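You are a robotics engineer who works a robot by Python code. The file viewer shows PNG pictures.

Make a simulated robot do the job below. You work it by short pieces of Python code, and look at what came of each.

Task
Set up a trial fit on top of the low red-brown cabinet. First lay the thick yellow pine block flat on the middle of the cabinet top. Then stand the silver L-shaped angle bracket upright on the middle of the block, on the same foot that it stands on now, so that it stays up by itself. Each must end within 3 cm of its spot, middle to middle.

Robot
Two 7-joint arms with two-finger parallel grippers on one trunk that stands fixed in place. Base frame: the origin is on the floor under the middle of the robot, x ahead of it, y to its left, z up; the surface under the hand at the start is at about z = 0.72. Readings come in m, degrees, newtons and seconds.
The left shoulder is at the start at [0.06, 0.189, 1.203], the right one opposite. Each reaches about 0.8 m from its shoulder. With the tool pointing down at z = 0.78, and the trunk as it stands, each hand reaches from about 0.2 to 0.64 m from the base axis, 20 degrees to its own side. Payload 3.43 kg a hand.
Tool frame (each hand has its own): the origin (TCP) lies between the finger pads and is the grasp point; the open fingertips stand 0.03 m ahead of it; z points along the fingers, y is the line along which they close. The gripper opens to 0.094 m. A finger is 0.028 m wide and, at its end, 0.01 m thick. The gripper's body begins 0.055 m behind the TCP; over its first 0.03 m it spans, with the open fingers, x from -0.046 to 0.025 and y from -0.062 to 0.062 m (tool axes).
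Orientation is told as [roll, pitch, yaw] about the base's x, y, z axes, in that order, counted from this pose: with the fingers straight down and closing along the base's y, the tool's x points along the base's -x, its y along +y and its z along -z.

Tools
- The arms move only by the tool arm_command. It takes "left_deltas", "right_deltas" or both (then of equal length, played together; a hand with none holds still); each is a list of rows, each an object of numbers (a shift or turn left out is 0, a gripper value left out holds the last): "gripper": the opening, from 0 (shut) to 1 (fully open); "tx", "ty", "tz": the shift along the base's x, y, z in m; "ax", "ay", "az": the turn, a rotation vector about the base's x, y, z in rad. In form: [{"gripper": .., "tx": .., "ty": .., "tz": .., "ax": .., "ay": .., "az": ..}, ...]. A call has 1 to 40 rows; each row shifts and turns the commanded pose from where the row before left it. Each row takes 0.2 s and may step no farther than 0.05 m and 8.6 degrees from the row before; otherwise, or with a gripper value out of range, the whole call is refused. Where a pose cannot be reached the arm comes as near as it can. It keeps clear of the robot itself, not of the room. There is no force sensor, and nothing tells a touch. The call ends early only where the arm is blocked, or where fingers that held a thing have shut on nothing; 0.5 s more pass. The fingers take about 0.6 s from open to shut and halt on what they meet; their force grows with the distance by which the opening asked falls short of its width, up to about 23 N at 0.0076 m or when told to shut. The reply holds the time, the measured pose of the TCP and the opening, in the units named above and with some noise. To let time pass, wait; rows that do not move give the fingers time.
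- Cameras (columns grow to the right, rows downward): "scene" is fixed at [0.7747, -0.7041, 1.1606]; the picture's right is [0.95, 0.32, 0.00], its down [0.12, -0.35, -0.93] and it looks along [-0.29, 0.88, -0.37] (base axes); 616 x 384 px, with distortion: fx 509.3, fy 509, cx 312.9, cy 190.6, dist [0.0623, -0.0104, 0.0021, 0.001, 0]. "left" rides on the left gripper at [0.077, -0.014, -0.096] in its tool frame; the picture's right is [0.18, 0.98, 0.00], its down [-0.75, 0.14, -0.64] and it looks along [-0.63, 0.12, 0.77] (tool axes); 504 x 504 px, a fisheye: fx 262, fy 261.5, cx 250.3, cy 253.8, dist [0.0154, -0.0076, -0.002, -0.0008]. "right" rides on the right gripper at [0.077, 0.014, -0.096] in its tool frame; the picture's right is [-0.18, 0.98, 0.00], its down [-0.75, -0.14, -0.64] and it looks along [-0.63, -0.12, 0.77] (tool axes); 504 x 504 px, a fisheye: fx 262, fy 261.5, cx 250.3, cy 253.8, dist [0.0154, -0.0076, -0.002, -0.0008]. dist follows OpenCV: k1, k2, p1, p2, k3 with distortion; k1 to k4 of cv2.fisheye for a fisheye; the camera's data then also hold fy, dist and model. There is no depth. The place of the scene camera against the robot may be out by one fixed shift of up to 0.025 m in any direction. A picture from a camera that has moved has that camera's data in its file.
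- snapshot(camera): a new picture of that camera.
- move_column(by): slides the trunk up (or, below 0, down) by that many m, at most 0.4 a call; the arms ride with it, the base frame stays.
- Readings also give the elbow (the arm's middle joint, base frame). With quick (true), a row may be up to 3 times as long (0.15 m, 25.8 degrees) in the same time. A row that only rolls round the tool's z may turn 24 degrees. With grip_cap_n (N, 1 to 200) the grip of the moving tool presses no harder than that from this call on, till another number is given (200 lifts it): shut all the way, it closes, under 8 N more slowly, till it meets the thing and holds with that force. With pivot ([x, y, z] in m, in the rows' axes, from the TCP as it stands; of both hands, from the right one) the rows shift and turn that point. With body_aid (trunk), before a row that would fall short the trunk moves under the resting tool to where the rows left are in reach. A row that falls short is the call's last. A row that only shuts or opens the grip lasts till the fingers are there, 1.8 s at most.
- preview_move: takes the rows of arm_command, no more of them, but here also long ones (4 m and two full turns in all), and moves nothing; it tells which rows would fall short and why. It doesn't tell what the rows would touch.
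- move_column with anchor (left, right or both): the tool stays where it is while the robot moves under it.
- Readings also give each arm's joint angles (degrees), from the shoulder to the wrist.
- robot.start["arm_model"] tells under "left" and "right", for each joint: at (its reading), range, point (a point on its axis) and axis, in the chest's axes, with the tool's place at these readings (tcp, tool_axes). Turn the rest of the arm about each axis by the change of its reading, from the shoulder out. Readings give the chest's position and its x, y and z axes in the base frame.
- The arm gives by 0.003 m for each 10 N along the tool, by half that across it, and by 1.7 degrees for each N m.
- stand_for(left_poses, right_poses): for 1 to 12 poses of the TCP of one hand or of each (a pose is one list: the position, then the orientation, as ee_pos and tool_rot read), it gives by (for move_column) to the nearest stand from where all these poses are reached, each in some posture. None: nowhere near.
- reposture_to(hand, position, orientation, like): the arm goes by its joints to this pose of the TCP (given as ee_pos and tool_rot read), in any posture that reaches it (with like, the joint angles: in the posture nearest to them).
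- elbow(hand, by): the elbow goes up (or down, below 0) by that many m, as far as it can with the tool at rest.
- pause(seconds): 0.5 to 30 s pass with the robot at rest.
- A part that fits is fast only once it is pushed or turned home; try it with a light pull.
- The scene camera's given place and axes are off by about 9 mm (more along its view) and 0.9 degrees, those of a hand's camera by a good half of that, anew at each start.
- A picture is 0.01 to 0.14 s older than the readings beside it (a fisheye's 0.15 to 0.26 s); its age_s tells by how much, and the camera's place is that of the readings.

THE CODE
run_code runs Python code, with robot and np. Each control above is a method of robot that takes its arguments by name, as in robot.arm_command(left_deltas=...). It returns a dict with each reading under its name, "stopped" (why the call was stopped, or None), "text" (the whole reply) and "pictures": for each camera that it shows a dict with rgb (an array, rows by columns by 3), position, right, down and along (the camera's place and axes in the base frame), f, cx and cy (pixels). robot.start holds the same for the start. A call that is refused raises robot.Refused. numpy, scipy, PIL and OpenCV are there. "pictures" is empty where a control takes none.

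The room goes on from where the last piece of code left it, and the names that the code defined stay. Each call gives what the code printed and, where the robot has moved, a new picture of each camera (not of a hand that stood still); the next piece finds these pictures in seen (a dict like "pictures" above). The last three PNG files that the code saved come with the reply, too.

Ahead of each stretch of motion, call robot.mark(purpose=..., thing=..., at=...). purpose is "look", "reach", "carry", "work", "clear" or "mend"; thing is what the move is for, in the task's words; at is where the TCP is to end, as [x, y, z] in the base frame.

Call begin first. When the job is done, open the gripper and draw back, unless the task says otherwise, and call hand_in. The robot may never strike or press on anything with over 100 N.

Request:
begin()

```text
The code runs in /workdir/runs/start0.
time: 0.0
left_ee_pos: [0.405, 0.205, 0.9598]
left_tool_rot: [0.0, 0.1, 0.0]
left_gripper_width: 0.0941
left_joint angles: [2.5, 27.6, 25.6, 107.6, 0.0, 19.2, -2.5]
left_elbow: [0.2824, 0.1987, 1.4127]
right_ee_pos: [0.501, -0.1234, 1.0098]
right_tool_rot: [0.0, 0.1, 0.1]
right_gripper_width: 0.0941
right_joint angles: [-8.5, 29.1, 31.3, 76.1, 0.0, 43.4, 8.5]
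right_elbow: [0.2898, -0.1558, 1.3915]
trunk travel left (down, up): [-0.775, 0.215]
chest position: [0.0019, 0.0009, 1.2026]
chest axes: [[1.0, 0.0, -0.0019], [0.0, 1.0, -0.0002], [0.0019, 0.0002, 1.0]]
at 0 s; pictures: scene, right, left
```

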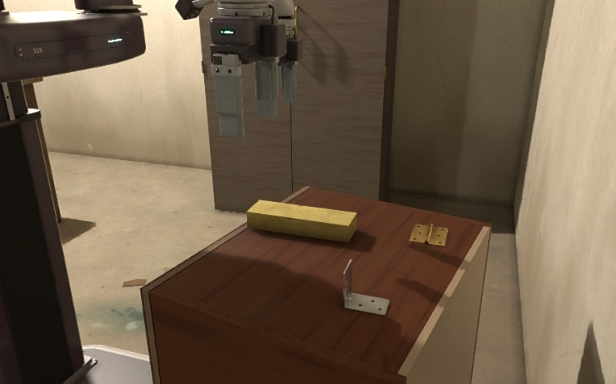

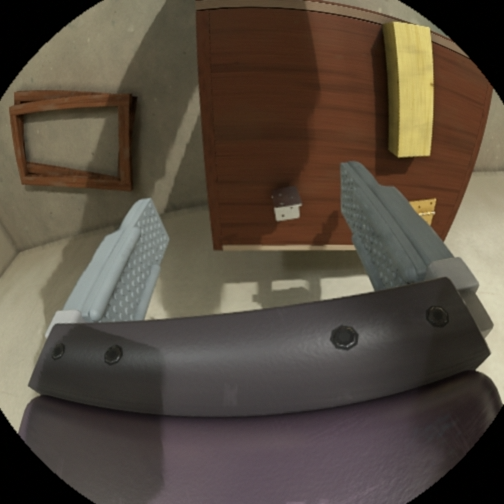

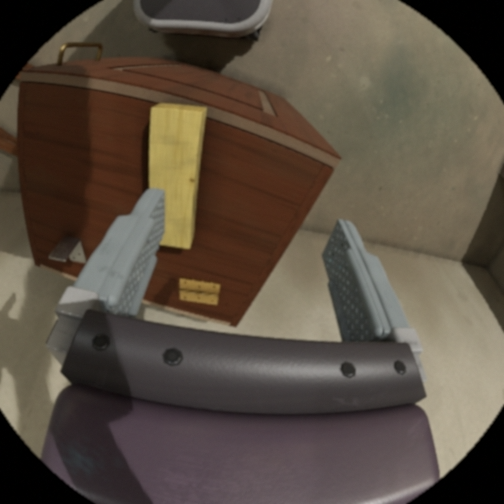

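```python
import cv2
from PIL import Image
S=robot.start
print(S.keys())
for k,p in S['pictures'].items():
    print(k,{a:(b if a!='rgb' else b.shape) for a,b in p.items()})
print(S['arm_model'])
for k,p in S['pictures'].items():
    im=Image.fromarray(np.array(p['rgb'],dtype=np.uint8))
    im.resize((im.width*3,im.height*3),Image.BICUBIC).save(f's_{k}.png')
```

```text
dict_keys(['stopped', 'text', 'time', 'left_ee_pos', 'left_tool_rot', 'left_gripper_width', 'left_joint angles', 'left_elbow', 'right_ee_pos', 'right_tool_rot', 'right_gripper_width', 'right_joint angles', 'right_elbow', 'trunk travel left (down, up)', 'chest position', 'chest axes', 'pictures', 'arm_model'])
scene {'position': array([ 0.7747, -0.7041,  1.1606]), 'right': array([0.9491, 0.3151, 0.    ]), 'down': array([ 0.1169, -0.3522, -0.9286]), 'along': array([-0.2926,  0.8813, -0.3711]), 'f': 509.3, 'cx': 312.9, 'cy': 190.6, 'fy': 509.0, 'dist': array([ 0.0623, -0.0104,  0.0021,  0.001 ,  0.    ]), 'model': 'radial', 'age_s': 0.035, 'rgb': (384, 616, 3)}
right {'position': array([ 0.4253, -0.1105,  1.1059]), 'right': array([1.828e-01, 9.831e-01, 4.000e-04]), 'down': array([ 0.7558, -0.1408,  0.6396]), 'along': array([ 0.6289, -0.1167, -0.7687]), 'f': 262.0, 'cx': 250.3, 'cy': 253.8, 'fy': 261.5, 'dist': array([ 0.0154, -0.0076, -0.002 , -0.0008]), 'model': 'fisheye', 'age_s': 0.223, 'rgb': (504, 504, 3)}
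left {'position': array([0.3282, 0.19  , 1.0569]), 'right': array([-1.844e-01,  9.828e-01, -5.000e-04]), 'down': array([0.7536, 0.1418, 0.6418]), 'along': array([ 0.6309,  0.118 , -0.7668]), 'f': 262.0, 'cx': 250.3, 'cy': 253.8, 'fy': 261.5, 'dist': array([ 0.0154, -0.0076, -0.002 , -0.0008]), 'model': 'fisheye', 'age_s': 0.186, 'rgb': (504, 504, 3)}
{'left': {'at': [2.52, 27.59, 25.64, 107.56, 0.01, 19.16, -2.53], 'range': [[-129.0, 129.0], [-18.0, 155.0], [-26.0, 95.0], [2.0, 147.0], [-164.0, 164.0], [-115.0, 55.0], [-172.0, 172.0]], 'point': [[0.0579, 0.1886, -0.0994], [0.0577, 0.1885, 0.0006], [0.1309, 0.1917, 0.1414], [0.2785, 0.1982, 0.2089], [0.3398, 0.2009, 0.1387], [0.4006, 0.2036, -0.0348], [0.4008, 0.2037, -0.1048]], 'axis': [[-0.0019, -0.0002, 1.0], [-0.044, 0.999, 0.0002], [-0.044, 0.999, 0.0002], [-0.044, 0.999, 0.0002], [-0.3305, -0.0147, 0.9437], [-0.0441, 0.999, 0.0001], [-0.0028, -0.0002, 1.0]], 'slides': [False, False, False, False, False, False, False], 'tcp': [0.4012, 0.2037, -0.2398], 'tool_axes': [[-1.0, 0.0001, -0.0028], [0.0001, 1.0, 0.0002], [0.0028, 0.0002, -1.0]]}, 'right': {'at': [-8.5, 29.08, 31.32, 76.14, -0.01, 43.4, 8.5], 'range': [[-129.0, 129.0], [-18.0, 155.0], [-26.0, 95.0], [2.0, 147.0], [-164.0, 164.0], [-115.0, 55.0], [-172.0, 172.0]], 'point': [[0.0579, -0.1891, -0.0995], [0.0577, -0.1891, 0.0005], [0.1337, -0.1777, 0.1394], [0.2871, -0.1548, 0.1879], [0.3709, -0.1423, 0.1491], [0.4963, -0.1236, 0.0159], [0.4965, -0.1235, -0.0541]], 'axis': [[0.0019, 0.0002, -1.0], [-0.1478, 0.989, -0.0001], [-0.1478, 0.989, -0.0001], [-0.1478, 0.989, -0.0001], [0.6817, 0.1018, -0.7245], [-0.148, 0.989, -0.0002], [0.0029, 0.0002, -1.0]], 'slides': [False, False, False, False, False, False, False], 'tcp': [0.4969, -0.1235, -0.1891], 'tool_axes': [[-1.0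, -0.0002, -0.0029], [-0.0002, 1.0, 0.0002], [0.0029, 0.0002, -1.0]]}}
at 0 s; pictures: s_scene.png, s_right.png, s_left.png
```

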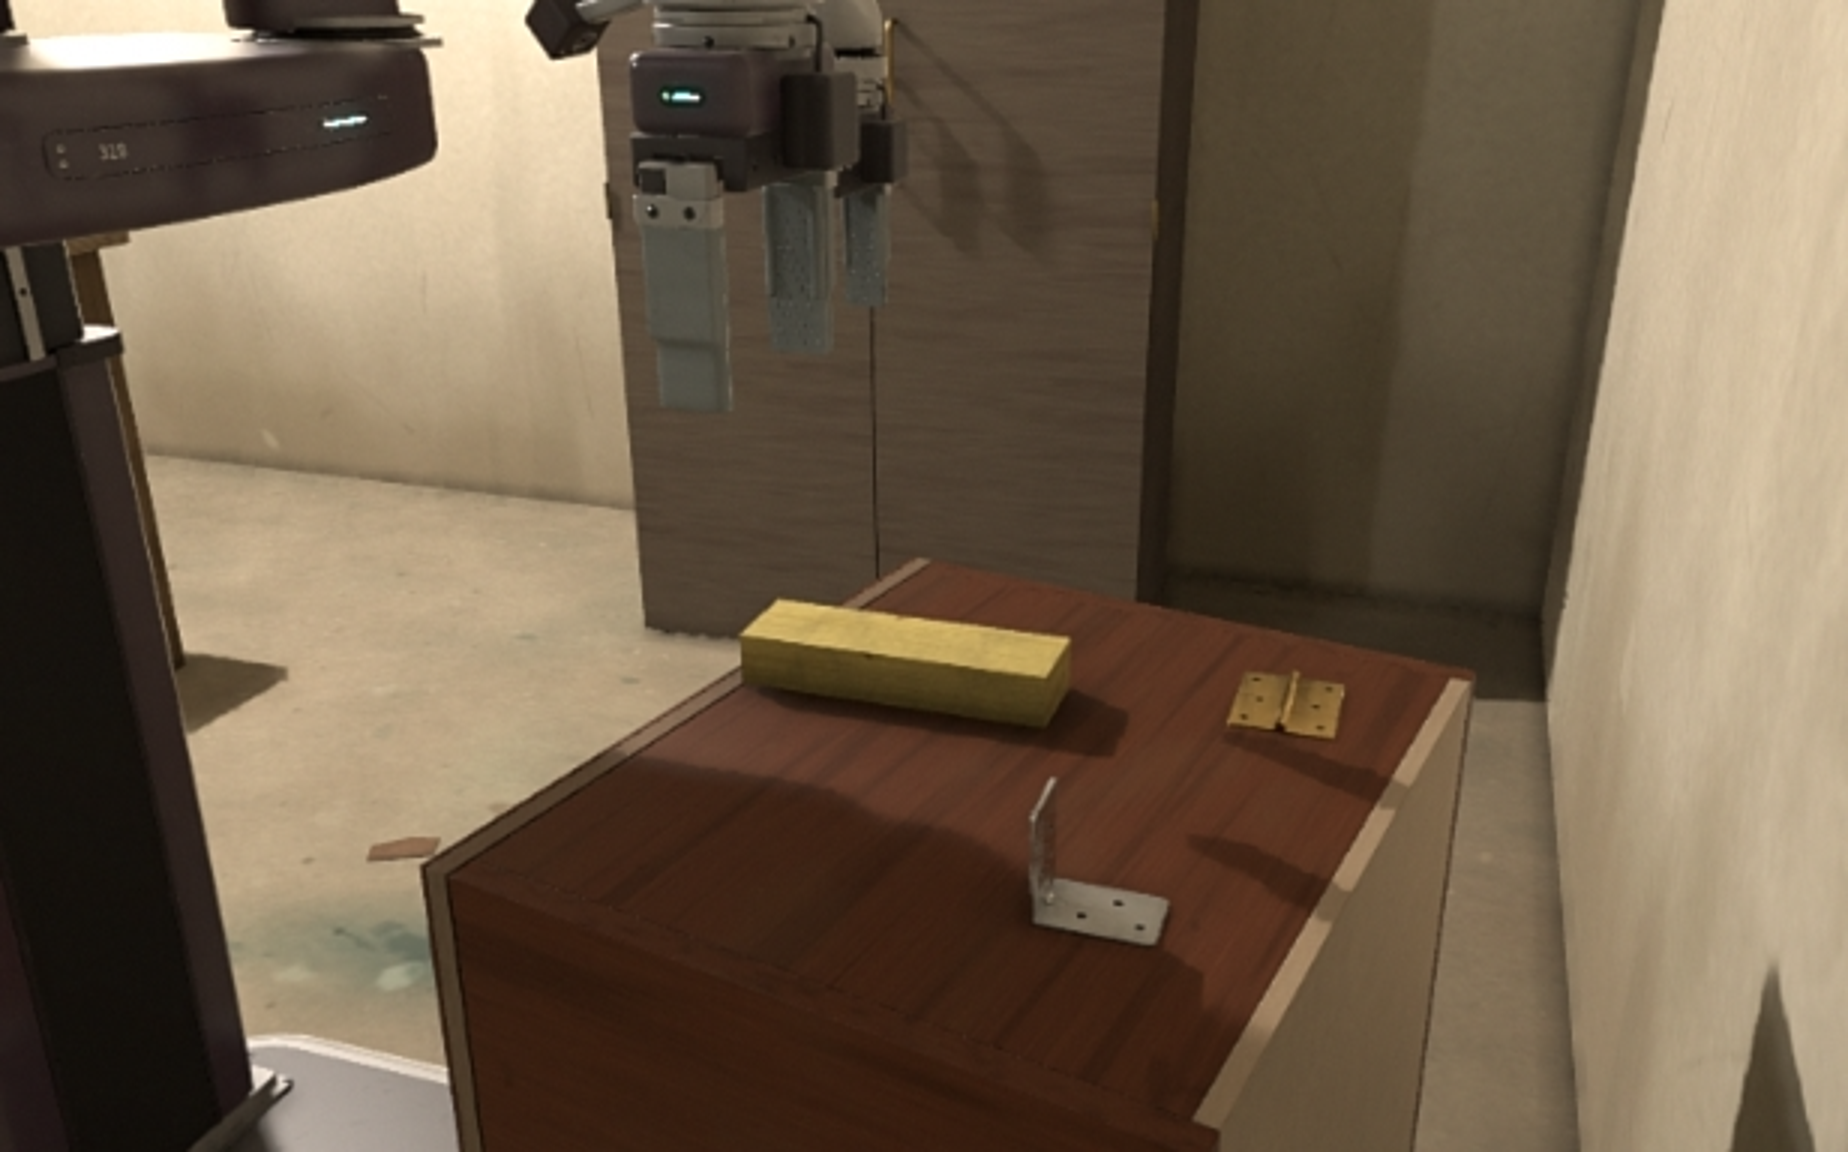

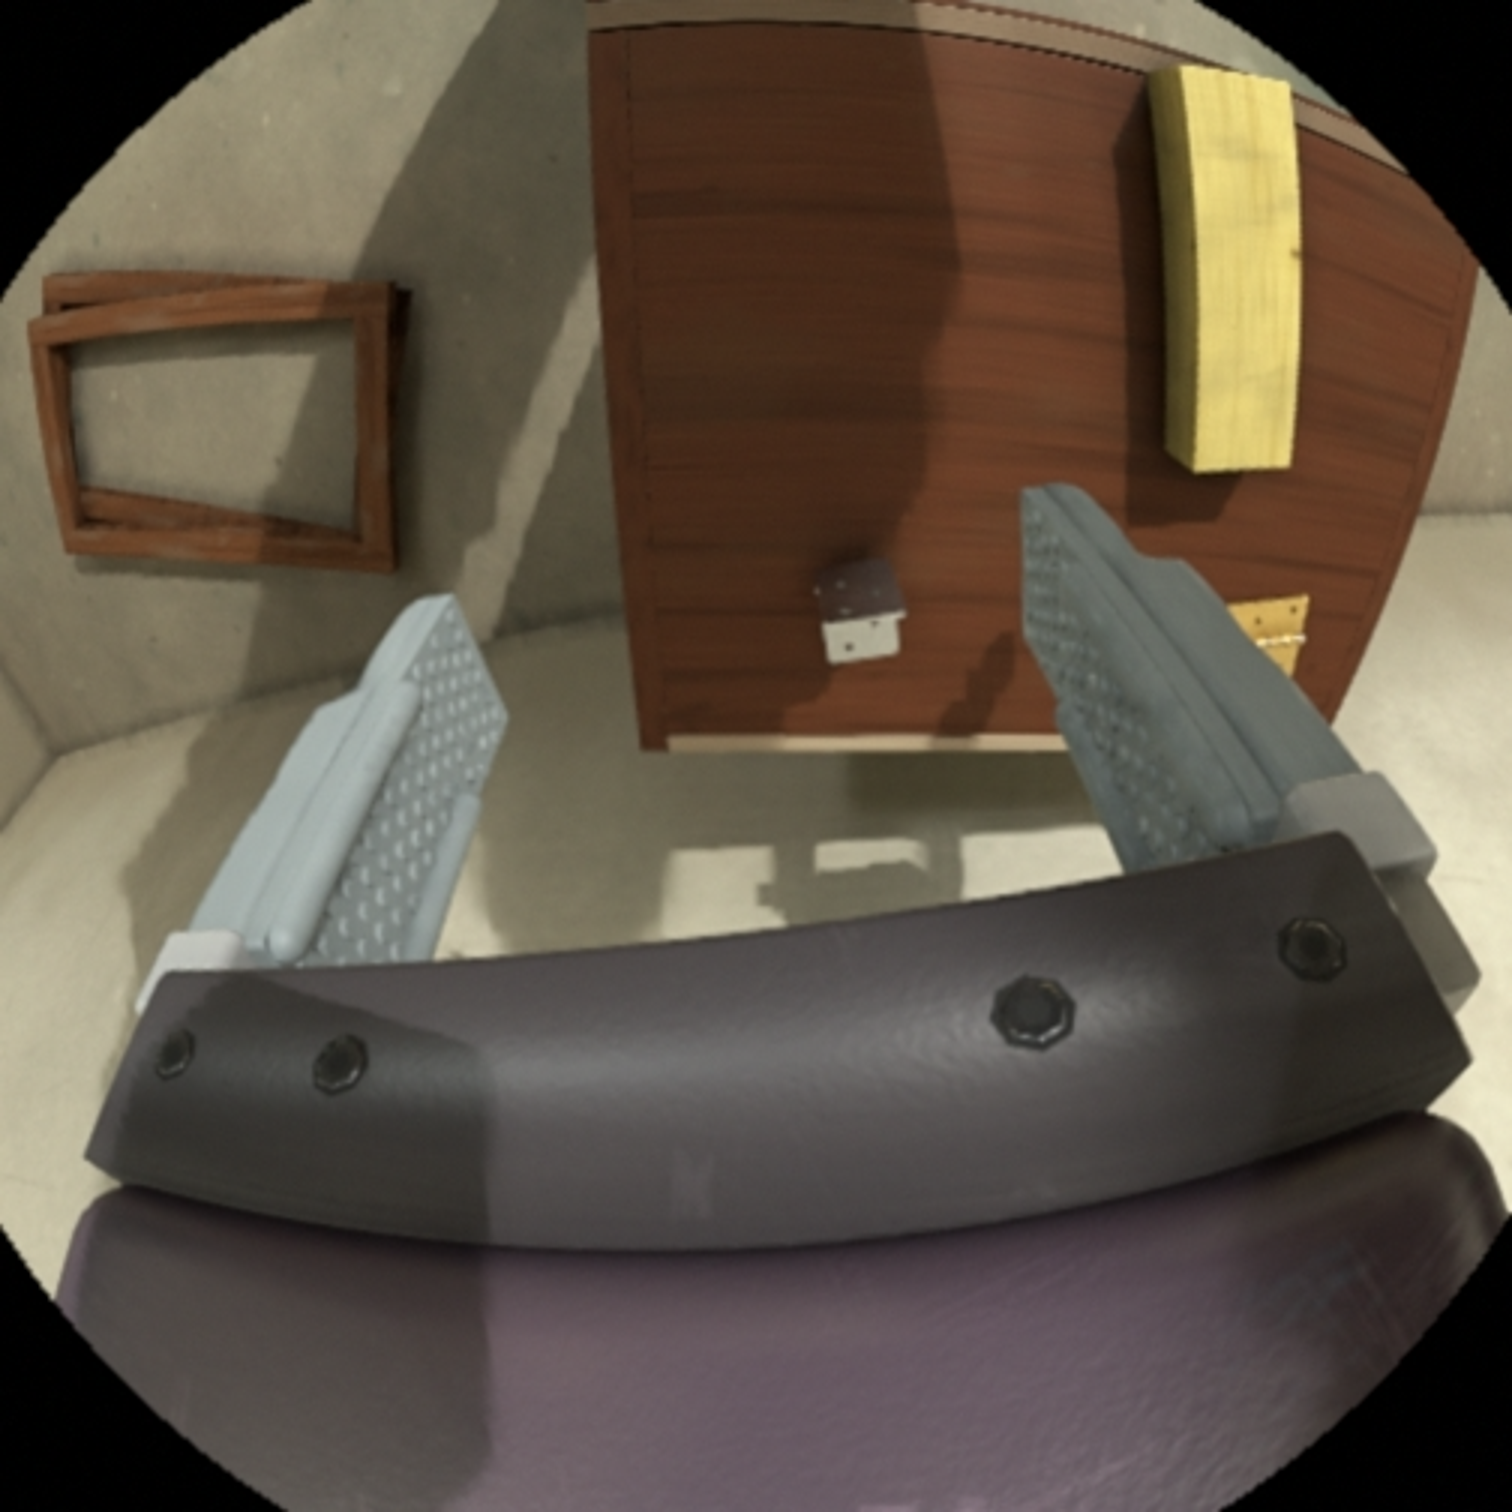

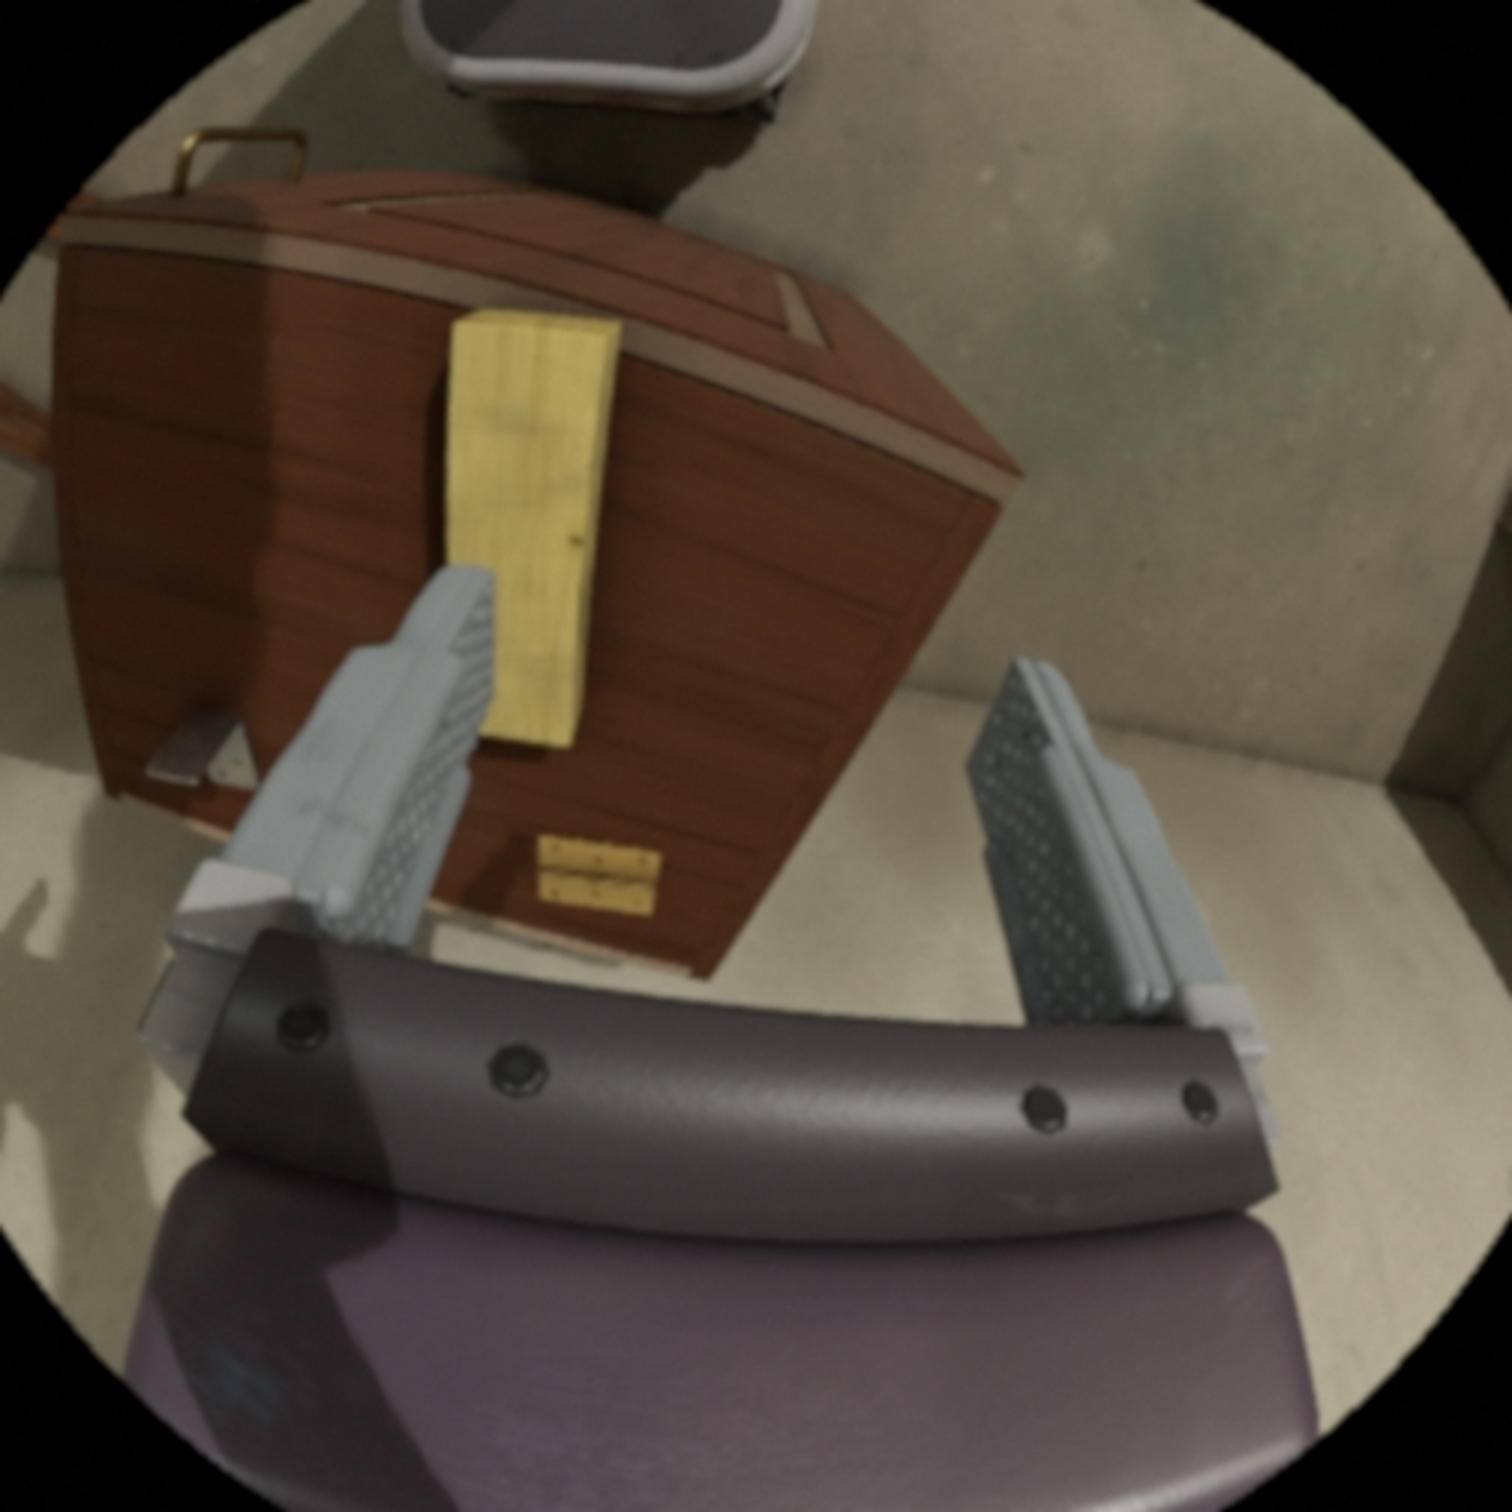

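```python
np.set_printoptions(precision=4,suppress=True)
from scipy.spatial.transform import Rotation as Rot
from scipy.optimize import least_squares
def K(p): return np.array([[p['f'],0,p['cx']],[0,p['fy'],p['cy']],[0,0,1.]])
def Rm(p): return np.array([p['right'],p['down'],p['along']]).T
def ray(p,uv):
    uv=np.array(uv,float).reshape(1,1,2)
    if p['model']=='fisheye': n=cv2.fisheye.undistortPoints(uv,K(p),np.array(p['dist'],float))
    else: n=cv2.undistortPoints(uv,K(p),np.array(p['dist'],float))
    d=Rm(p)@np.array([n[0,0,0],n[0,0,1],1.]); return np.array(p['position']),d/np.linalg.norm(d)
def proj(p,X):
    X=np.array(X,float).reshape(-1,3); c=(X-p['position'])@Rm(p)
    if p['model']=='fisheye':
        r=np.hypot(c[:,0],c[:,1]); th=np.arctan2(r,c[:,2]); k=p['dist']
        td=th*(1+k[0]*th**2+k[1]*th**4+k[2]*th**6+k[3]*th**8)
        return np.stack([p['f']*td*c[:,0]/r+p['cx'],p['fy']*td*c[:,1]/r+p['cy']],1)
    return cv2.projectPoints(c.reshape(-1,1,3),np.zeros(3),np.zeros(3),K(p),np.array(p['dist'],float))[0].reshape(-1,2)
def onz(p,uv,z):
    o,d=ray(p,uv); return o+d*(z-o[2])/d[2]
def tri(obs):
    A=np.zeros((3,3));b=np.zeros(3);rs=[ray(p,uv) for p,uv in obs]
    for o,d in rs:
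        M=np.eye(3)-np.outer(d,d);A+=M;b+=M@o
    X=np.linalg.solve(A,b)
    return X,np.array([np.linalg.norm(np.cross(X-o,d)) for o,d in rs])
def u3(x,y): return ((x+.5)/3-.5,(y+.5)/3-.5)
P0=S['pictures'];sc,rr,ll=P0['scene'],P0['right'],P0['left']
pts={
'blk_near_r':[(sc,u3(741,636)),(rr,u3(1182,66)),(ll,u3(454,323))],
'blk_near_l':[(sc,u3(779,600)),(rr,u3(1289,82)),(ll,u3(608,334))],
'blk_far_l':[(sc,u3(1070,637)),(rr,u3(1290,466)),(ll,u3(571,746))],
'blk_far_r':[(sc,u3(1047,678)),(rr,u3(1195,471))],
'cab_near_l':[(sc,u3(918,558)),(ll,u3(1025,475))],
'cab_near_l_in':[(sc,u3(932,562)),(ll,u3(1002,507))],
'cab_near_r_in':[(sc,u3(448,877)),(rr,u3(588,32)),(ll,u3(62,244))],
'cab_far_l':[(sc,u3(1474,671)),(ll,u3(709,981))],
'cab_far_r':[(sc,u3(1218,1145)),(rr,u3(640,750)),(ll,u3(107,796))],
'br_top_r':[(sc,u3(1032,815)),(rr,u3(823,622)),(ll,u3(148,775))],
'br_top_l':[(sc,u3(1054,777)),(rr,u3(906,613)),(ll,u3(198,782))],
'br_toe_r':[(sc,u3(1158,942)),(rr,u3(829,663)),(ll,u3(209,781))],
'br_toe_l':[(sc,u3(1169,897)),(rr,u3(899,654))],
'hinge_nl':[(sc,u3(1247,672)),(rr,u3(1308,595)),(ll,u3(661,852))],
}
for k,o in pts.items():
    print(k,*tri(o))
    h=[x for x in o if x[0] is not sc]
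    if len(h)==2: print('    hands',*tri(h))
    if k.startswith('cab') or 'toe' in k or 'hinge' in k: print('    z.72',[onz(p,uv,.72)[:2] for p,uv in o])
def crop(p,x0,y0,x1,y1,s,name):
    im=Image.fromarray(np.array(p['rgb'],dtype=np.uint8)).crop((x0,y0,x1,y1))
    im.resize((im.width*s,im.height*s),Image.BICUBIC).save(name)
crop(sc,330,250,410,325,12,'c1.png');crop(rr,255,170,320,235,14,'c2.png');crop(ll,30,220,100,280,14,'c3.png')
```

```text
blk_near_r [0.3751 0.0871 0.7668] [0.0051 0.0111 0.006 ]
    hands [0.3729 0.0859 0.7664] [0.0085 0.0085]
blk_near_l [0.3743 0.1457 0.7674] [0.0059 0.0117 0.0058]
    hands [0.3717 0.1442 0.7671] [0.0088 0.0088]
blk_far_l [0.5707 0.148  0.7653] [0.0072 0.0094 0.0027]
    hands [0.5656 0.1457 0.7673] [0.0056 0.0056]
blk_far_r [0.5708 0.0922 0.7607] [0.0078 0.0078]
cab_near_l [0.4122 0.328  0.7347] [0.0024 0.0024]
    z.72 [array([0.4009, 0.367 ]), array([0.4138, 0.3328])]
cab_near_l_in [0.4275 0.321  0.7366] [0.0007 0.0007]
    z.72 [array([0.4143, 0.3622]), array([0.4319, 0.3273])]
cab_near_r_in [ 0.3299 -0.1558  0.7311] [0.0028 0.0102 0.0079]
    hands [ 0.3282 -0.1597  0.7253] [0.0087 0.0087]
    z.72 [array([ 0.3196, -0.1386]), array([ 0.3181, -0.1634]), array([ 0.3361, -0.1599])]
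cab_far_l [0.8152 0.2503 0.7315] [0.0054 0.0054]
    z.72 [array([0.8196, 0.2878]), array([0.8231, 0.2498])]
cab_far_r [ 0.7208 -0.2276  0.7289] [0.0103 0.0109 0.0032]
    hands [ 0.7265 -0.2372  0.7163] [0.0049 0.0049]
    z.72 [array([ 0.7262, -0.2061]), array([ 0.7179, -0.237 ]), array([ 0.7288, -0.2337])]
br_top_r [ 0.617  -0.105   0.7882] [0.0053 0.0098 0.0049]
    hands [ 0.6189 -0.1082  0.7823] [0.007 0.007]
br_top_l [ 0.6174 -0.0666  0.7877] [0.0056 0.0082 0.0029]
    hands [ 0.6184 -0.0691  0.7826] [0.0052 0.0052]
br_toe_r [ 0.6761 -0.1071  0.7324] [0.0081 0.0086 0.0006]
    hands [ 0.6743 -0.1095  0.729 ] [0.0045 0.0045]
    z.72 [array([ 0.6784, -0.0801]), array([ 0.6751, -0.1112]), array([ 0.6899, -0.1182])]
br_toe_l [ 0.6751 -0.0677  0.7324] [0.0069 0.0069]
    z.72 [array([ 0.6766, -0.0406]), array([ 0.6759, -0.0699])]
hinge_nl [0.6736 0.2022 0.7312] [0.0091 0.0101 0.0034]
    hands [0.6627 0.1974 0.7374] [0.0047 0.0047]
    z.72 [array([0.6778, 0.2378]), array([0.6687, 0.2074]), array([0.6877, 0.1996])]
at 0 s; pictures: c1.png, c2.png, c3.png
```

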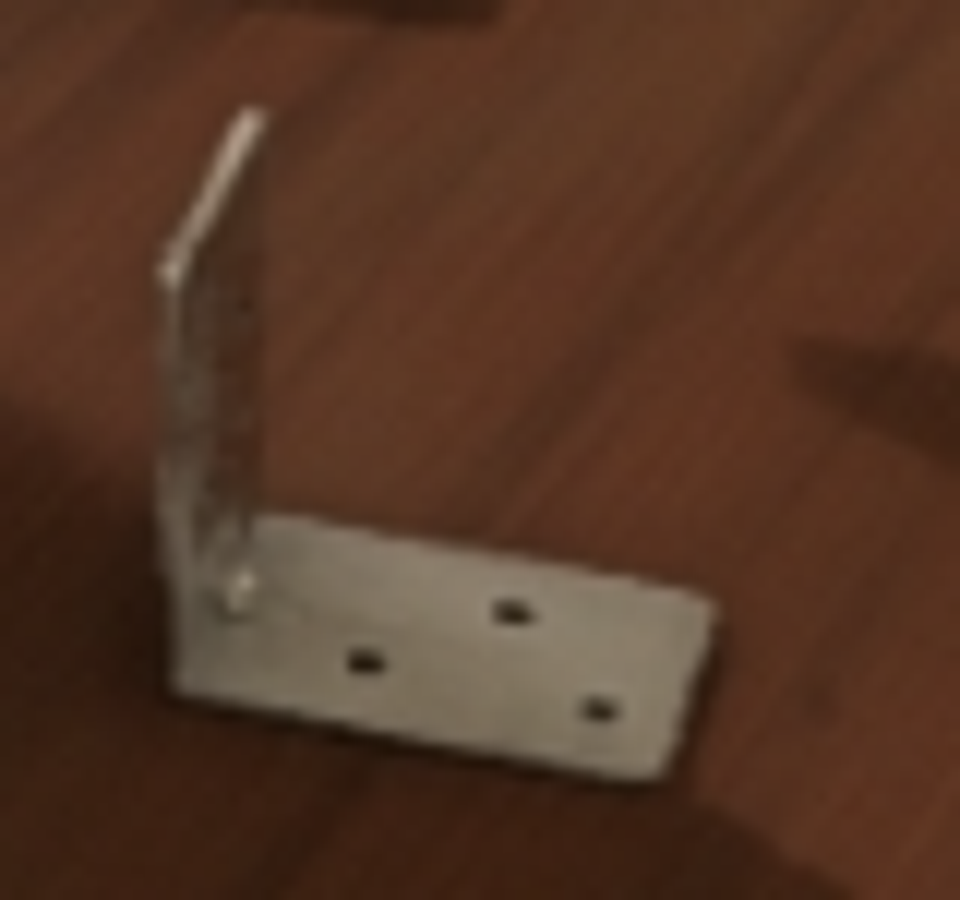

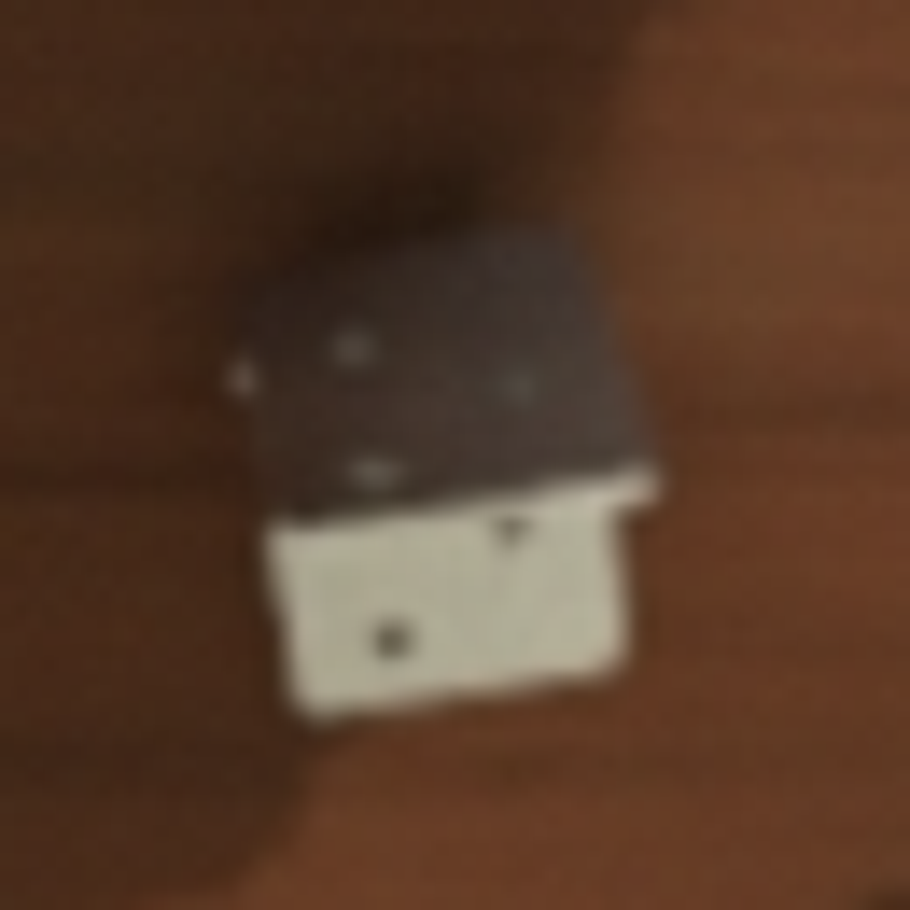

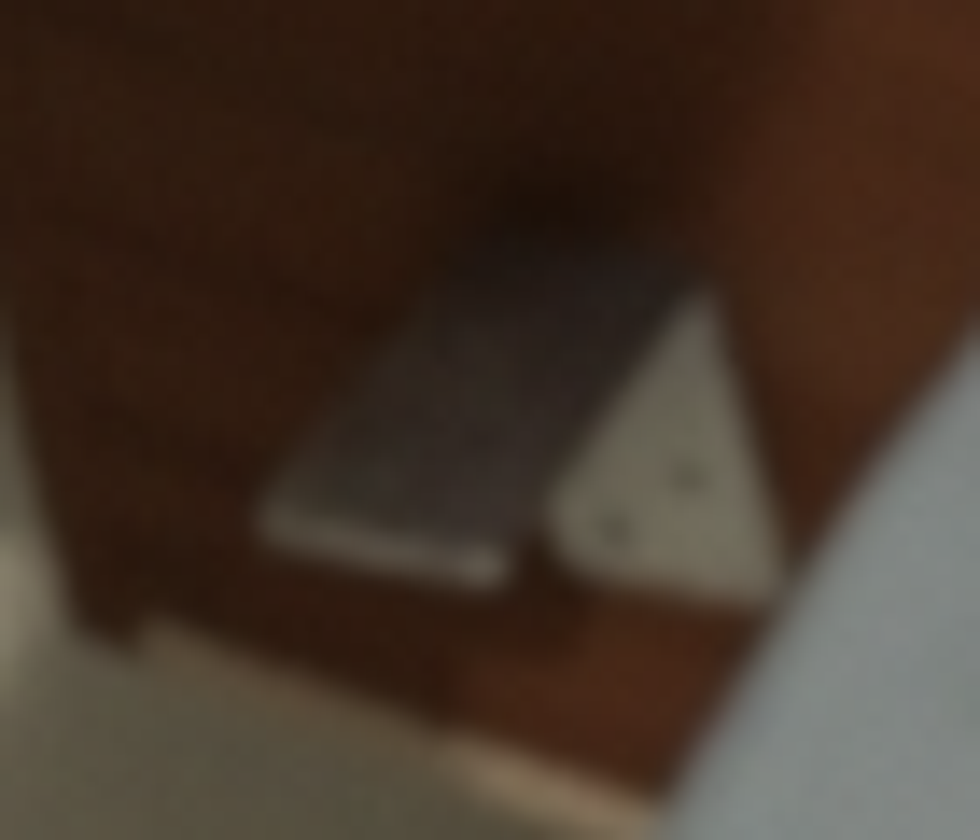

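```python
R0=np.diag([-1.,1,-1])
def toolR(rpy): return Rot.from_euler('xyz',rpy,degrees=True).as_matrix()@R0
def avg(cam,n=5):
    rs=[robot.snapshot(camera=cam) for _ in range(n)]
    p=dict(rs[0]['pictures'][cam])
    for k in ['rgb','position','right','down','along']:
        p[k]=np.mean([np.array(r['pictures'][cam][k],float) for r in rs],0)
    if cam!='scene' and cam+'_ee_pos' in rs[0]:
        p['tcp']=np.mean([r[cam+'_ee_pos'] for r in rs],0);p['rpy']=np.mean([r[cam+'_tool_rot'] for r in rs],0)
    return p
A0={c:avg(c) for c in ['scene','right','left']}
def view(p,box,s,name,marks=None,gamma=1.):
    x0,y0,x1,y1=box
    a=(255*(np.clip(p['rgb'],0,255)/255.)**gamma).astype(np.uint8)[y0:y1,x0:x1]
    a=cv2.resize(a,None,fx=s,fy=s,interpolation=cv2.INTER_CUBIC).copy()
    if marks is not None:
        for u,v in marks:
            cv2.drawMarker(a,(int(round((u-x0+.5)*s-.5)),int(round((v-y0+.5)*s-.5))),(255,0,0),cv2.MARKER_CROSS,14,1)
    Image.fromarray(a).save(name)
tips=np.array([[x,y,.03] for y in(-.047,.047) for x in(.014,-.014)])
for h in ['right','left']:
    X=S[h+'_ee_pos']+tips@toolR(S[h+'_tool_rot']).T
    m=proj(A0[h],X);print(h,m,A0[h].get('tcp'),A0[h].get('rpy'))
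    view(A0[h],(100,140,400,300),5,f'f_{h}.png',m)
view(A0['scene'],(130,170,510,384),5,'sc.png',gamma=.6)
```

```text
right [[166.4847 208.9786]
 [182.3572 246.7477]
 [334.1007 181.0091]
 [334.5428 223.822 ]] None None
left [[170.4337 181.7848]
 [169.6645 224.1317]
 [336.0993 209.6558]
 [320.2193 246.8481]] None None
at 0 s; pictures: f_right.png, f_left.png, sc.png
```

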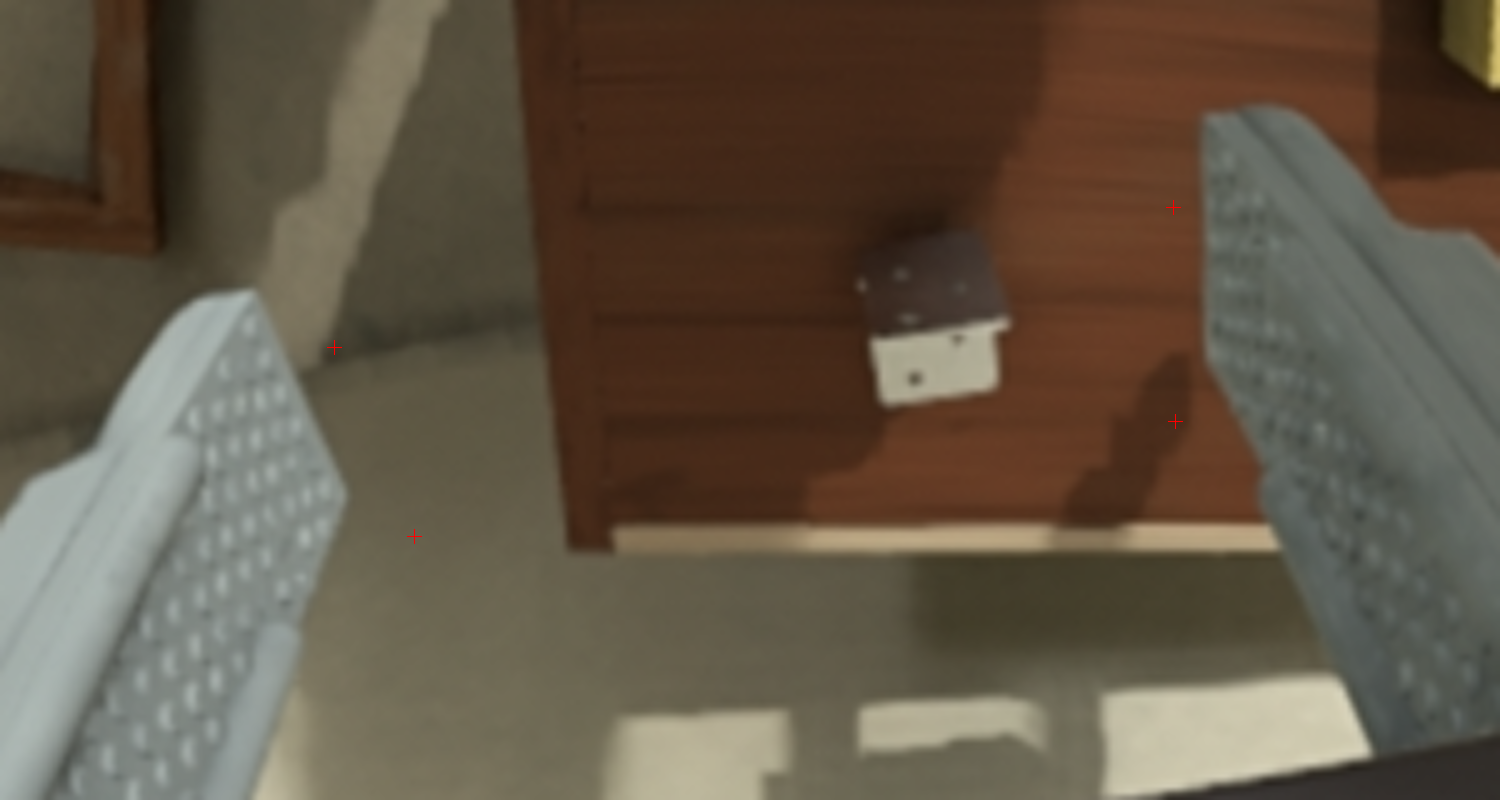

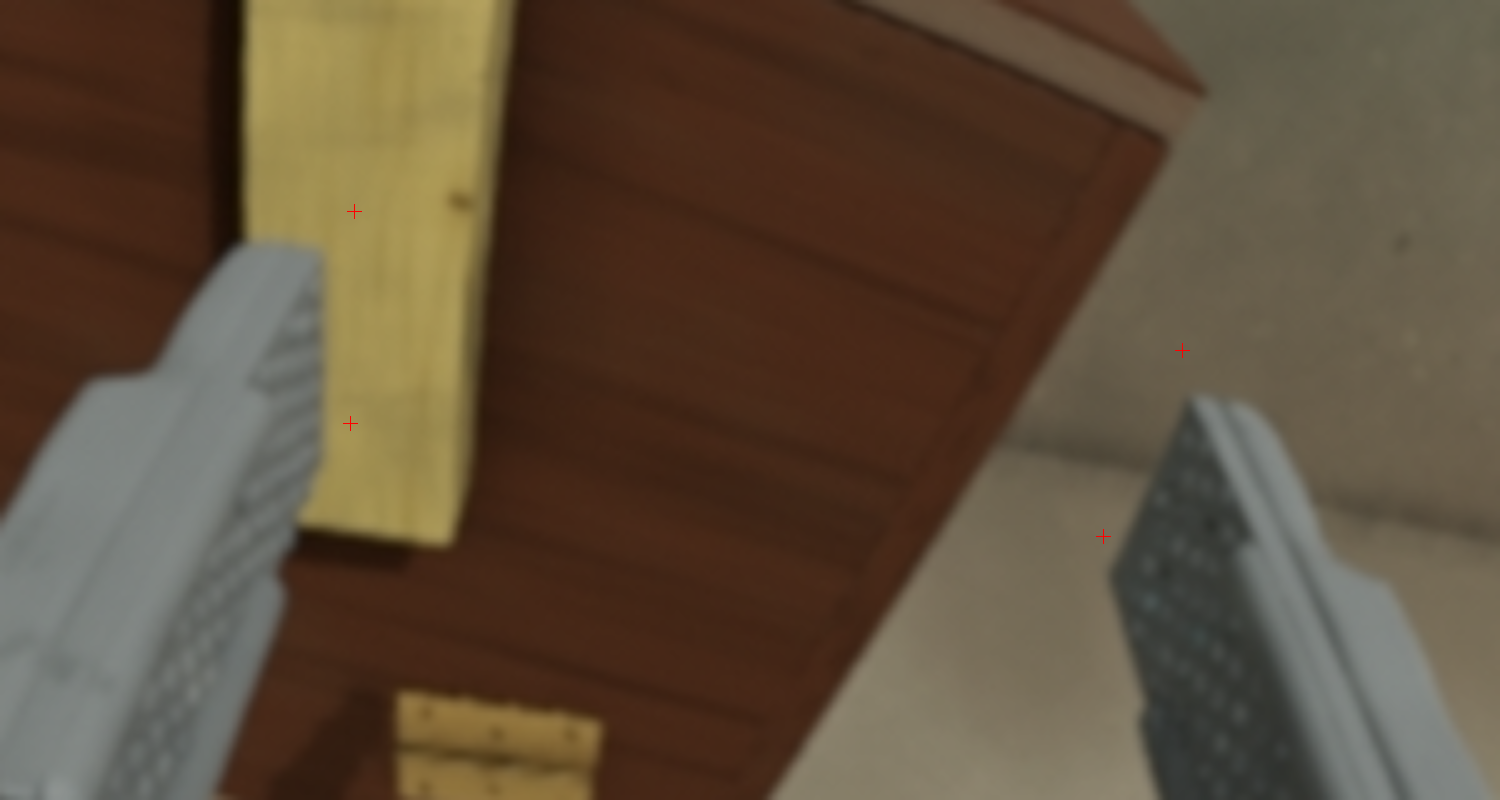

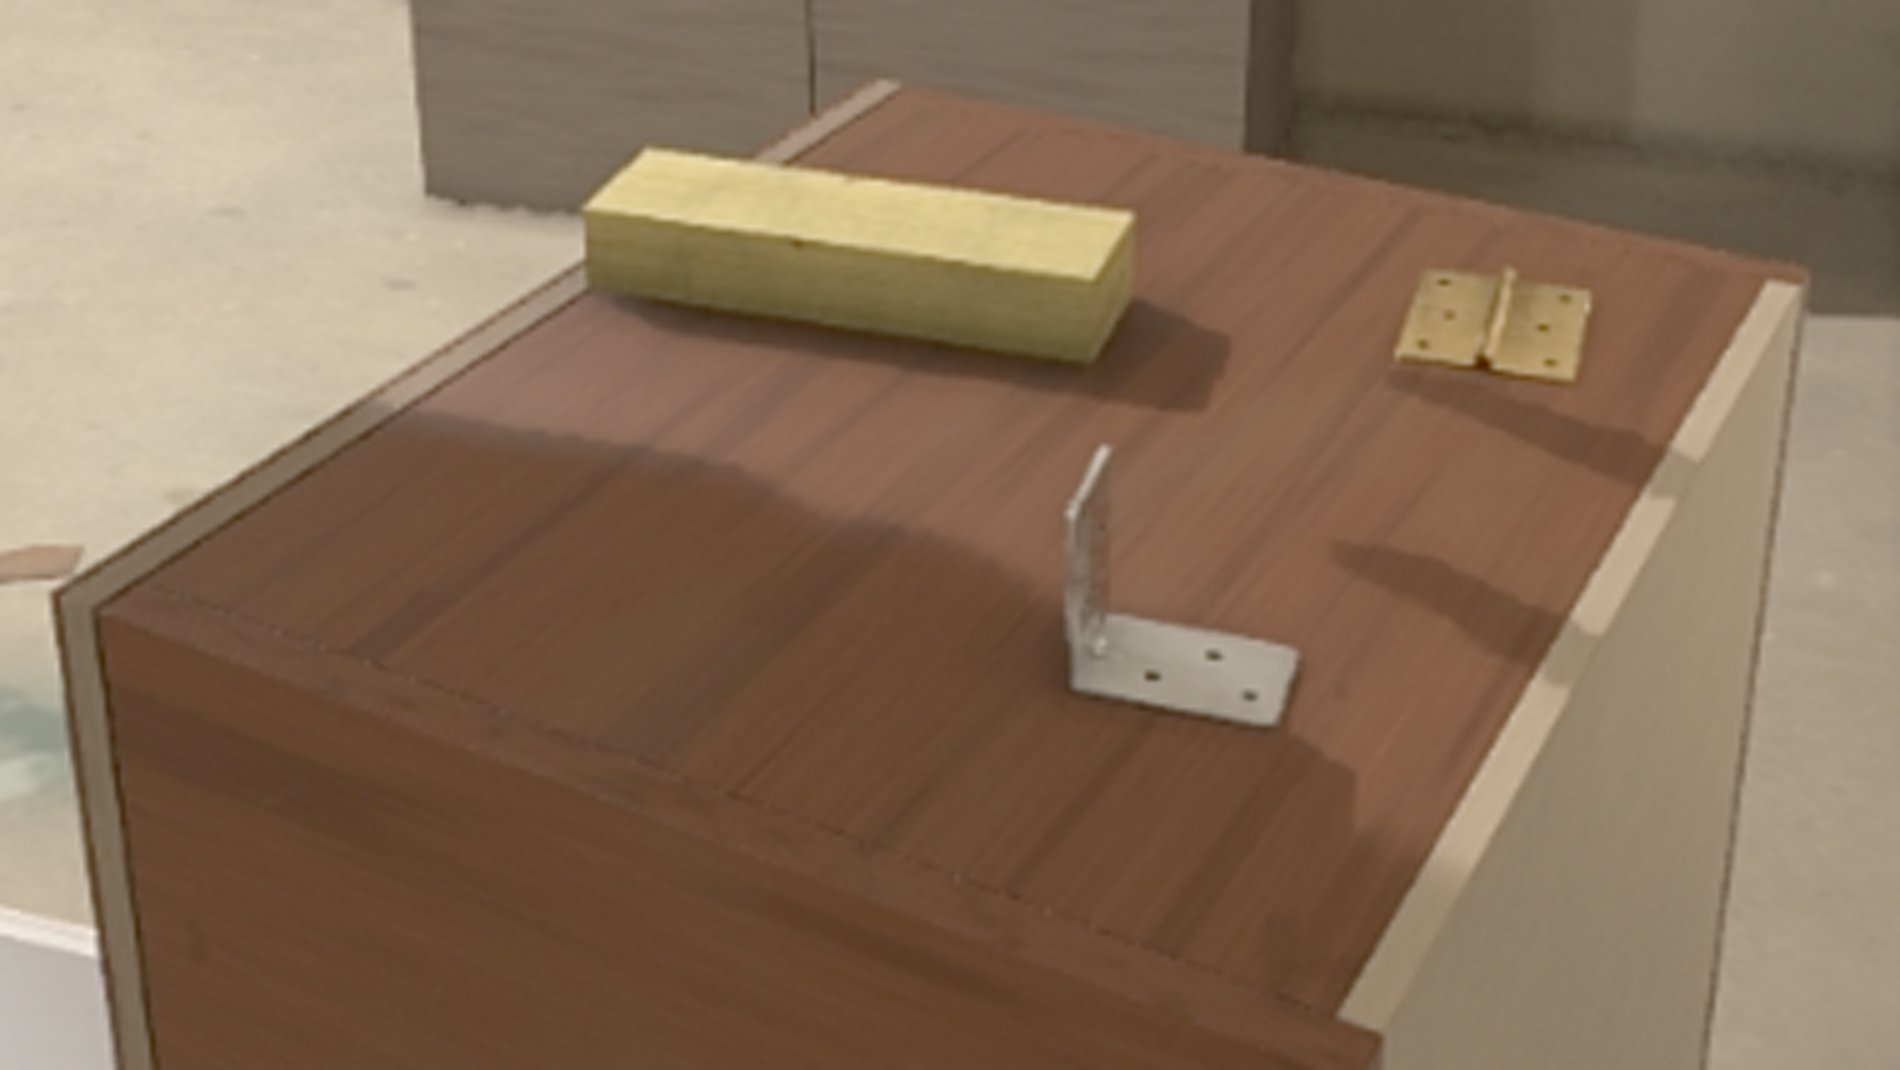

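```python
def uv(box,s):
    return lambda x,y:(box[0]+(x+.5)/s-.5,box[1]+(y+.5)/s-.5)
f5=uv((100,140),5); s5=uv((130,170),5)
tipobs={'right':[f5(254,290),f5(347,495),f5(1203,116),f5(1207,358)],
        'left':[f5(323,254),f5(323,465),f5(1192,396),f5(1110,575)]}
for c in A0: A0[c]['name']=c
sc,rr,ll=A0['scene'],A0['right'],A0['left']
# name: (level, obs)
pts={
'blk_near_r':('b',[(sc,s5(584,209)),(rr,u3(1182,66)),(ll,u3(454,323))]),
'blk_near_l':('b',[(sc,s5(647,148)),(rr,u3(1289,82)),(ll,u3(608,334))]),
'blk_far_l':('b',[(sc,s5(1134,212)),(rr,u3(1290,466)),(ll,u3(571,746))]),
'blk_far_r':('b',[(sc,s5(1094,280)),(rr,u3(1195,471))]),
'blk_far_r_bot':('t',[(sc,s5(1093,363)),(rr,u3(1166,450))]),
'blk_near_r_bot':('t',[(sc,s5(587,289)),(rr,u3(1149,73)),(ll,u3(482,309))]),
'cab_near_l':('t',[(sc,s5(880,79)),(ll,u3(1025,475))]),
'cab_near_l_in':('t',[(sc,s5(904,84)),(ll,u3(1002,507))]),
'cab_near_r':('t',[(sc,s5(52,594))]),
'cab_near_r_in':('t',[(sc,s5(98,609)),(rr,u3(588,32)),(ll,u3(62,244))]),
'cab_far_l':('t',[(sc,s5(1808,270)),(ll,u3(709,981))]),
'cab_far_r':('t',[(sc,s5(1368,1060)),(rr,u3(640,750)),(ll,u3(107,796))]),
'cab_far_r_in':('t',[(sc,s5(1338,1016)),(rr,f5(614,526)),(ll,u3(120,793))]),
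'br_top_r':('k',[(sc,s5(1071,512)),(rr,f5(870,338)),(ll,u3(146,773))]),
'br_top_l':('k',[(sc,s5(1106,446)),(rr,f5(1010,322)),(ll,u3(198,782))]),
'br_toe_r':('f',[(sc,s5(1278,724)),(rr,f5(882,406))]),
'br_toe_l':('f',[(sc,s5(1299,648)),(rr,f5(1000,388))]),
'br_hole':('f',[(sc,s5(1249,695)),(rr,f5(915,378)),(ll,uv((30,220),14)(612,525))]),
'br_hole2':('f',[(sc,s5(1214,655)),(rr,f5(957,339)),(ll,uv((30,220),14)(688,473))]),
'br_heel_r':('t',[(sc,s5(1070,692))]),
'hinge_nl':('f',[(sc,s5(1426,269)),(rr,u3(1308,595)),(ll,u3(661,852))]),
'hinge_h1':('f',[(sc,s5(1443,282)),(rr,u3(1293,610)),(ll,f5(571,734))]),
'hinge_h2':('f',[(sc,s5(1449,315)),(rr,u3(1257,621)),(ll,f5(497,733))]),
}
def corr(p,d):
    q=dict(p);R=Rm(p);q['position']=p['position']+R@d[:3]
    R2=R@Rot.from_rotvec(d[3:]).as_matrix();q['right'],q['down'],q['along']=R2.T;return q
names=['scene','right','left']; known=[]
def BA(verbose=True):
    keys=list(pts);lv=sorted({v[0] for v in pts.values()});z0={'b':.765,'t':.725,'k':.785,'f':.728,'K':.82,'F':.765}
    x0=np.r_[np.zeros(18),[.014,.03,0],[z0[l] for l in lv],np.concatenate([onz(*pts[k][1][-1],z0[pts[k][0]])[:2] for k in keys])]
    def un(x):
        D={n:x[6*i:6*i+6] for i,n in enumerate(names)};Z=dict(zip(lv,x[21:21+len(lv)]))
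        XY=x[21+len(lv):].reshape(-1,2)
        return D,x[18:21],Z,{k:np.r_[XY[i],Z[pts[k][0]]] for i,k in enumerate(keys)}
    def res(x,pr=False):
        D,g,Z,X=un(x);r=[]
        r+=[D['scene']/np.r_[[.014]*3,[.01]*3]]
        for h in names[1:]: r+=[D[h]/np.r_[[.004]*3,[.007]*3]]
        r+=[(g-[.014,.03,0])/[.001,.001,.0005]]
        T=np.array([[g[2]+a,y,g[1]] for y in(-.047,.047) for a in(g[0],-g[0])])
        for h in names[1:]:
            e=proj(corr(A0[h],D[h]),S[h+'_ee_pos']+T@toolR(S[h+'_tool_rot']).T)-np.array(tipobs[h]);r+=[e.ravel()/.8]
            if pr:print(h,e.ravel().round(1))
        for p,u,pos,rpy,i in known:
            e=proj(corr(p,D[p['name']]),pos+toolR(rpy)@T[i])[0]-u;r+=[e/.8]
            if pr:print('known',e.round(1))
        for k in keys:
            e=np.concatenate([proj(corr(p,D[p['name']]),X[k])[0]-u for p,u in pts[k][1]]);r+=[e/.6]
            if pr:print(k,X[k],e.round(1))
        return np.concatenate(r)
    s=least_squares(res,x0,loss='soft_l1',f_scale=2,x_scale=.01)
    D,g,Z,X=un(s.x)
    if verbose:
        res(s.x,True);print(D,g,Z)
        sd=np.sqrt(np.diag(np.linalg.inv(s.jac.T@s.jac)));print('sd',sd[21:29])
    return D,Z,X
D,Z,X=BA()
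m=np.vstack([proj(corr(sc,D['scene']),S[h+'_ee_pos']+tips@toolR(S[h+'_tool_rot']).T) for h in names[1:]])
view(sc,(200,60,320,150),10,'t.png',m,gamma=.6)
```

```text
right [ 0.  -0.   0.   0.4  0.  -0.  -0.  -0.2]
left [ 0.3 -0.2  0.4 -0.7 -0.4  0.1 -0.3  0.6]
blk_near_r [0.3825 0.0861 0.7492] [ 0.1 -0.2 -0.3  0.1  0.2 -0. ]
blk_near_l [0.3815 0.1462 0.7492] [ 0.   0.3  0.3  0.1 -0.1 -0.1]
blk_far_l [0.5817 0.146  0.7492] [ 0.   0.1  0.1  0.1  0.  -0.1]
blk_far_r [0.5819 0.0857 0.7492] [-0.  -0.3 -0.1  0.1]
blk_far_r_bot [0.5823 0.0863 0.715 ] [ 0.1  0.1  0.  -0.1]
blk_near_r_bot [0.3821 0.0864 0.715 ] [ 0.3 -0.1 -0.5 -0.2  0.3  0.1]
cab_near_l [0.4137 0.3322 0.715 ] [-0.7 -0.   0.   0.4]
cab_near_l_in [0.4305 0.3265 0.715 ] [ 0.6  0.6  0.1 -0.4]
cab_near_r [ 0.3182 -0.1574  0.715 ] [-0.  0.]
cab_near_r_in [ 0.3362 -0.1602  0.715 ] [-0.1 -0.1  0.4 -0.3 -1.   0.4]
cab_far_l [0.8236 0.2498 0.715 ] [-0.2 -0.1 -0.1  0.4]
cab_far_r [ 0.7301 -0.233   0.715 ] [-0.8  1.5  2.1  0.1  0.4  0.5]
cab_far_r_in [ 0.7217 -0.2172  0.715 ] [ 0.2 -0.6 -0.4  0.2 -0.3 -0.1]
br_top_r [ 0.6269 -0.1122  0.7741] [ 0.2 -0.1  0.2  0.4 -0.3 -0.9]
br_top_l [ 0.6274 -0.0726  0.7741] [ 0.7 -0.2  0.  -0.3 -0.4 -0.3]
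br_toe_r [ 0.6869 -0.1122  0.7174] [-0.2  0.2  0.2  0.1]
br_toe_l [ 0.686  -0.072   0.7174] [ 0.2 -0.3 -0.3 -0.2]
br_hole [ 0.6767 -0.1007  0.7174] [-0.   0.  -0.5 -0.3  0.6  0.3]
br_hole2 [ 0.6635 -0.0845  0.7174] [ 0.3  0.1 -0.2 -0.6  0.1  0.2]
br_heel_r [ 0.6273 -0.112   0.715 ] [0. 0.]
hinge_nl [0.6841 0.1997 0.7174] [-0.6 -0.3 -0.   0.5 -0.   0.2]
hinge_h1 [0.6931 0.1891 0.7174] [ 0.  -0.  -0.1  0.1  0.1 -0.1]
hinge_h2 [0.6986 0.1613 0.7174] [-0.2 -0.1 -0.1  0.3  0.1 -0.1]
{'scene': array([ 0.0046,  0.0213, -0.0026,  0.0021, -0.0019,  0.0028]), 'right': array([ 0.0031,  0.0035,  0.0185, -0.0045, -0.0042,  0.0075]), 'left': array([ 0.0016, -0.0057,  0.0053, -0.0033, -0.0031, -0.0021])} [0.0135 0.0293 0.0001] {'b': np.float64(0.7492283928002587), 'f': np.float64(0.7174251851111466), 'k': np.float64(0.7741336208242148), 't': np.float64(0.7150212144770194)}
sd [0.0021 0.0023 0.0021 0.0022 0.0011 0.0008 0.0011 0.0008]
at 0 s; pictures: t.png
```

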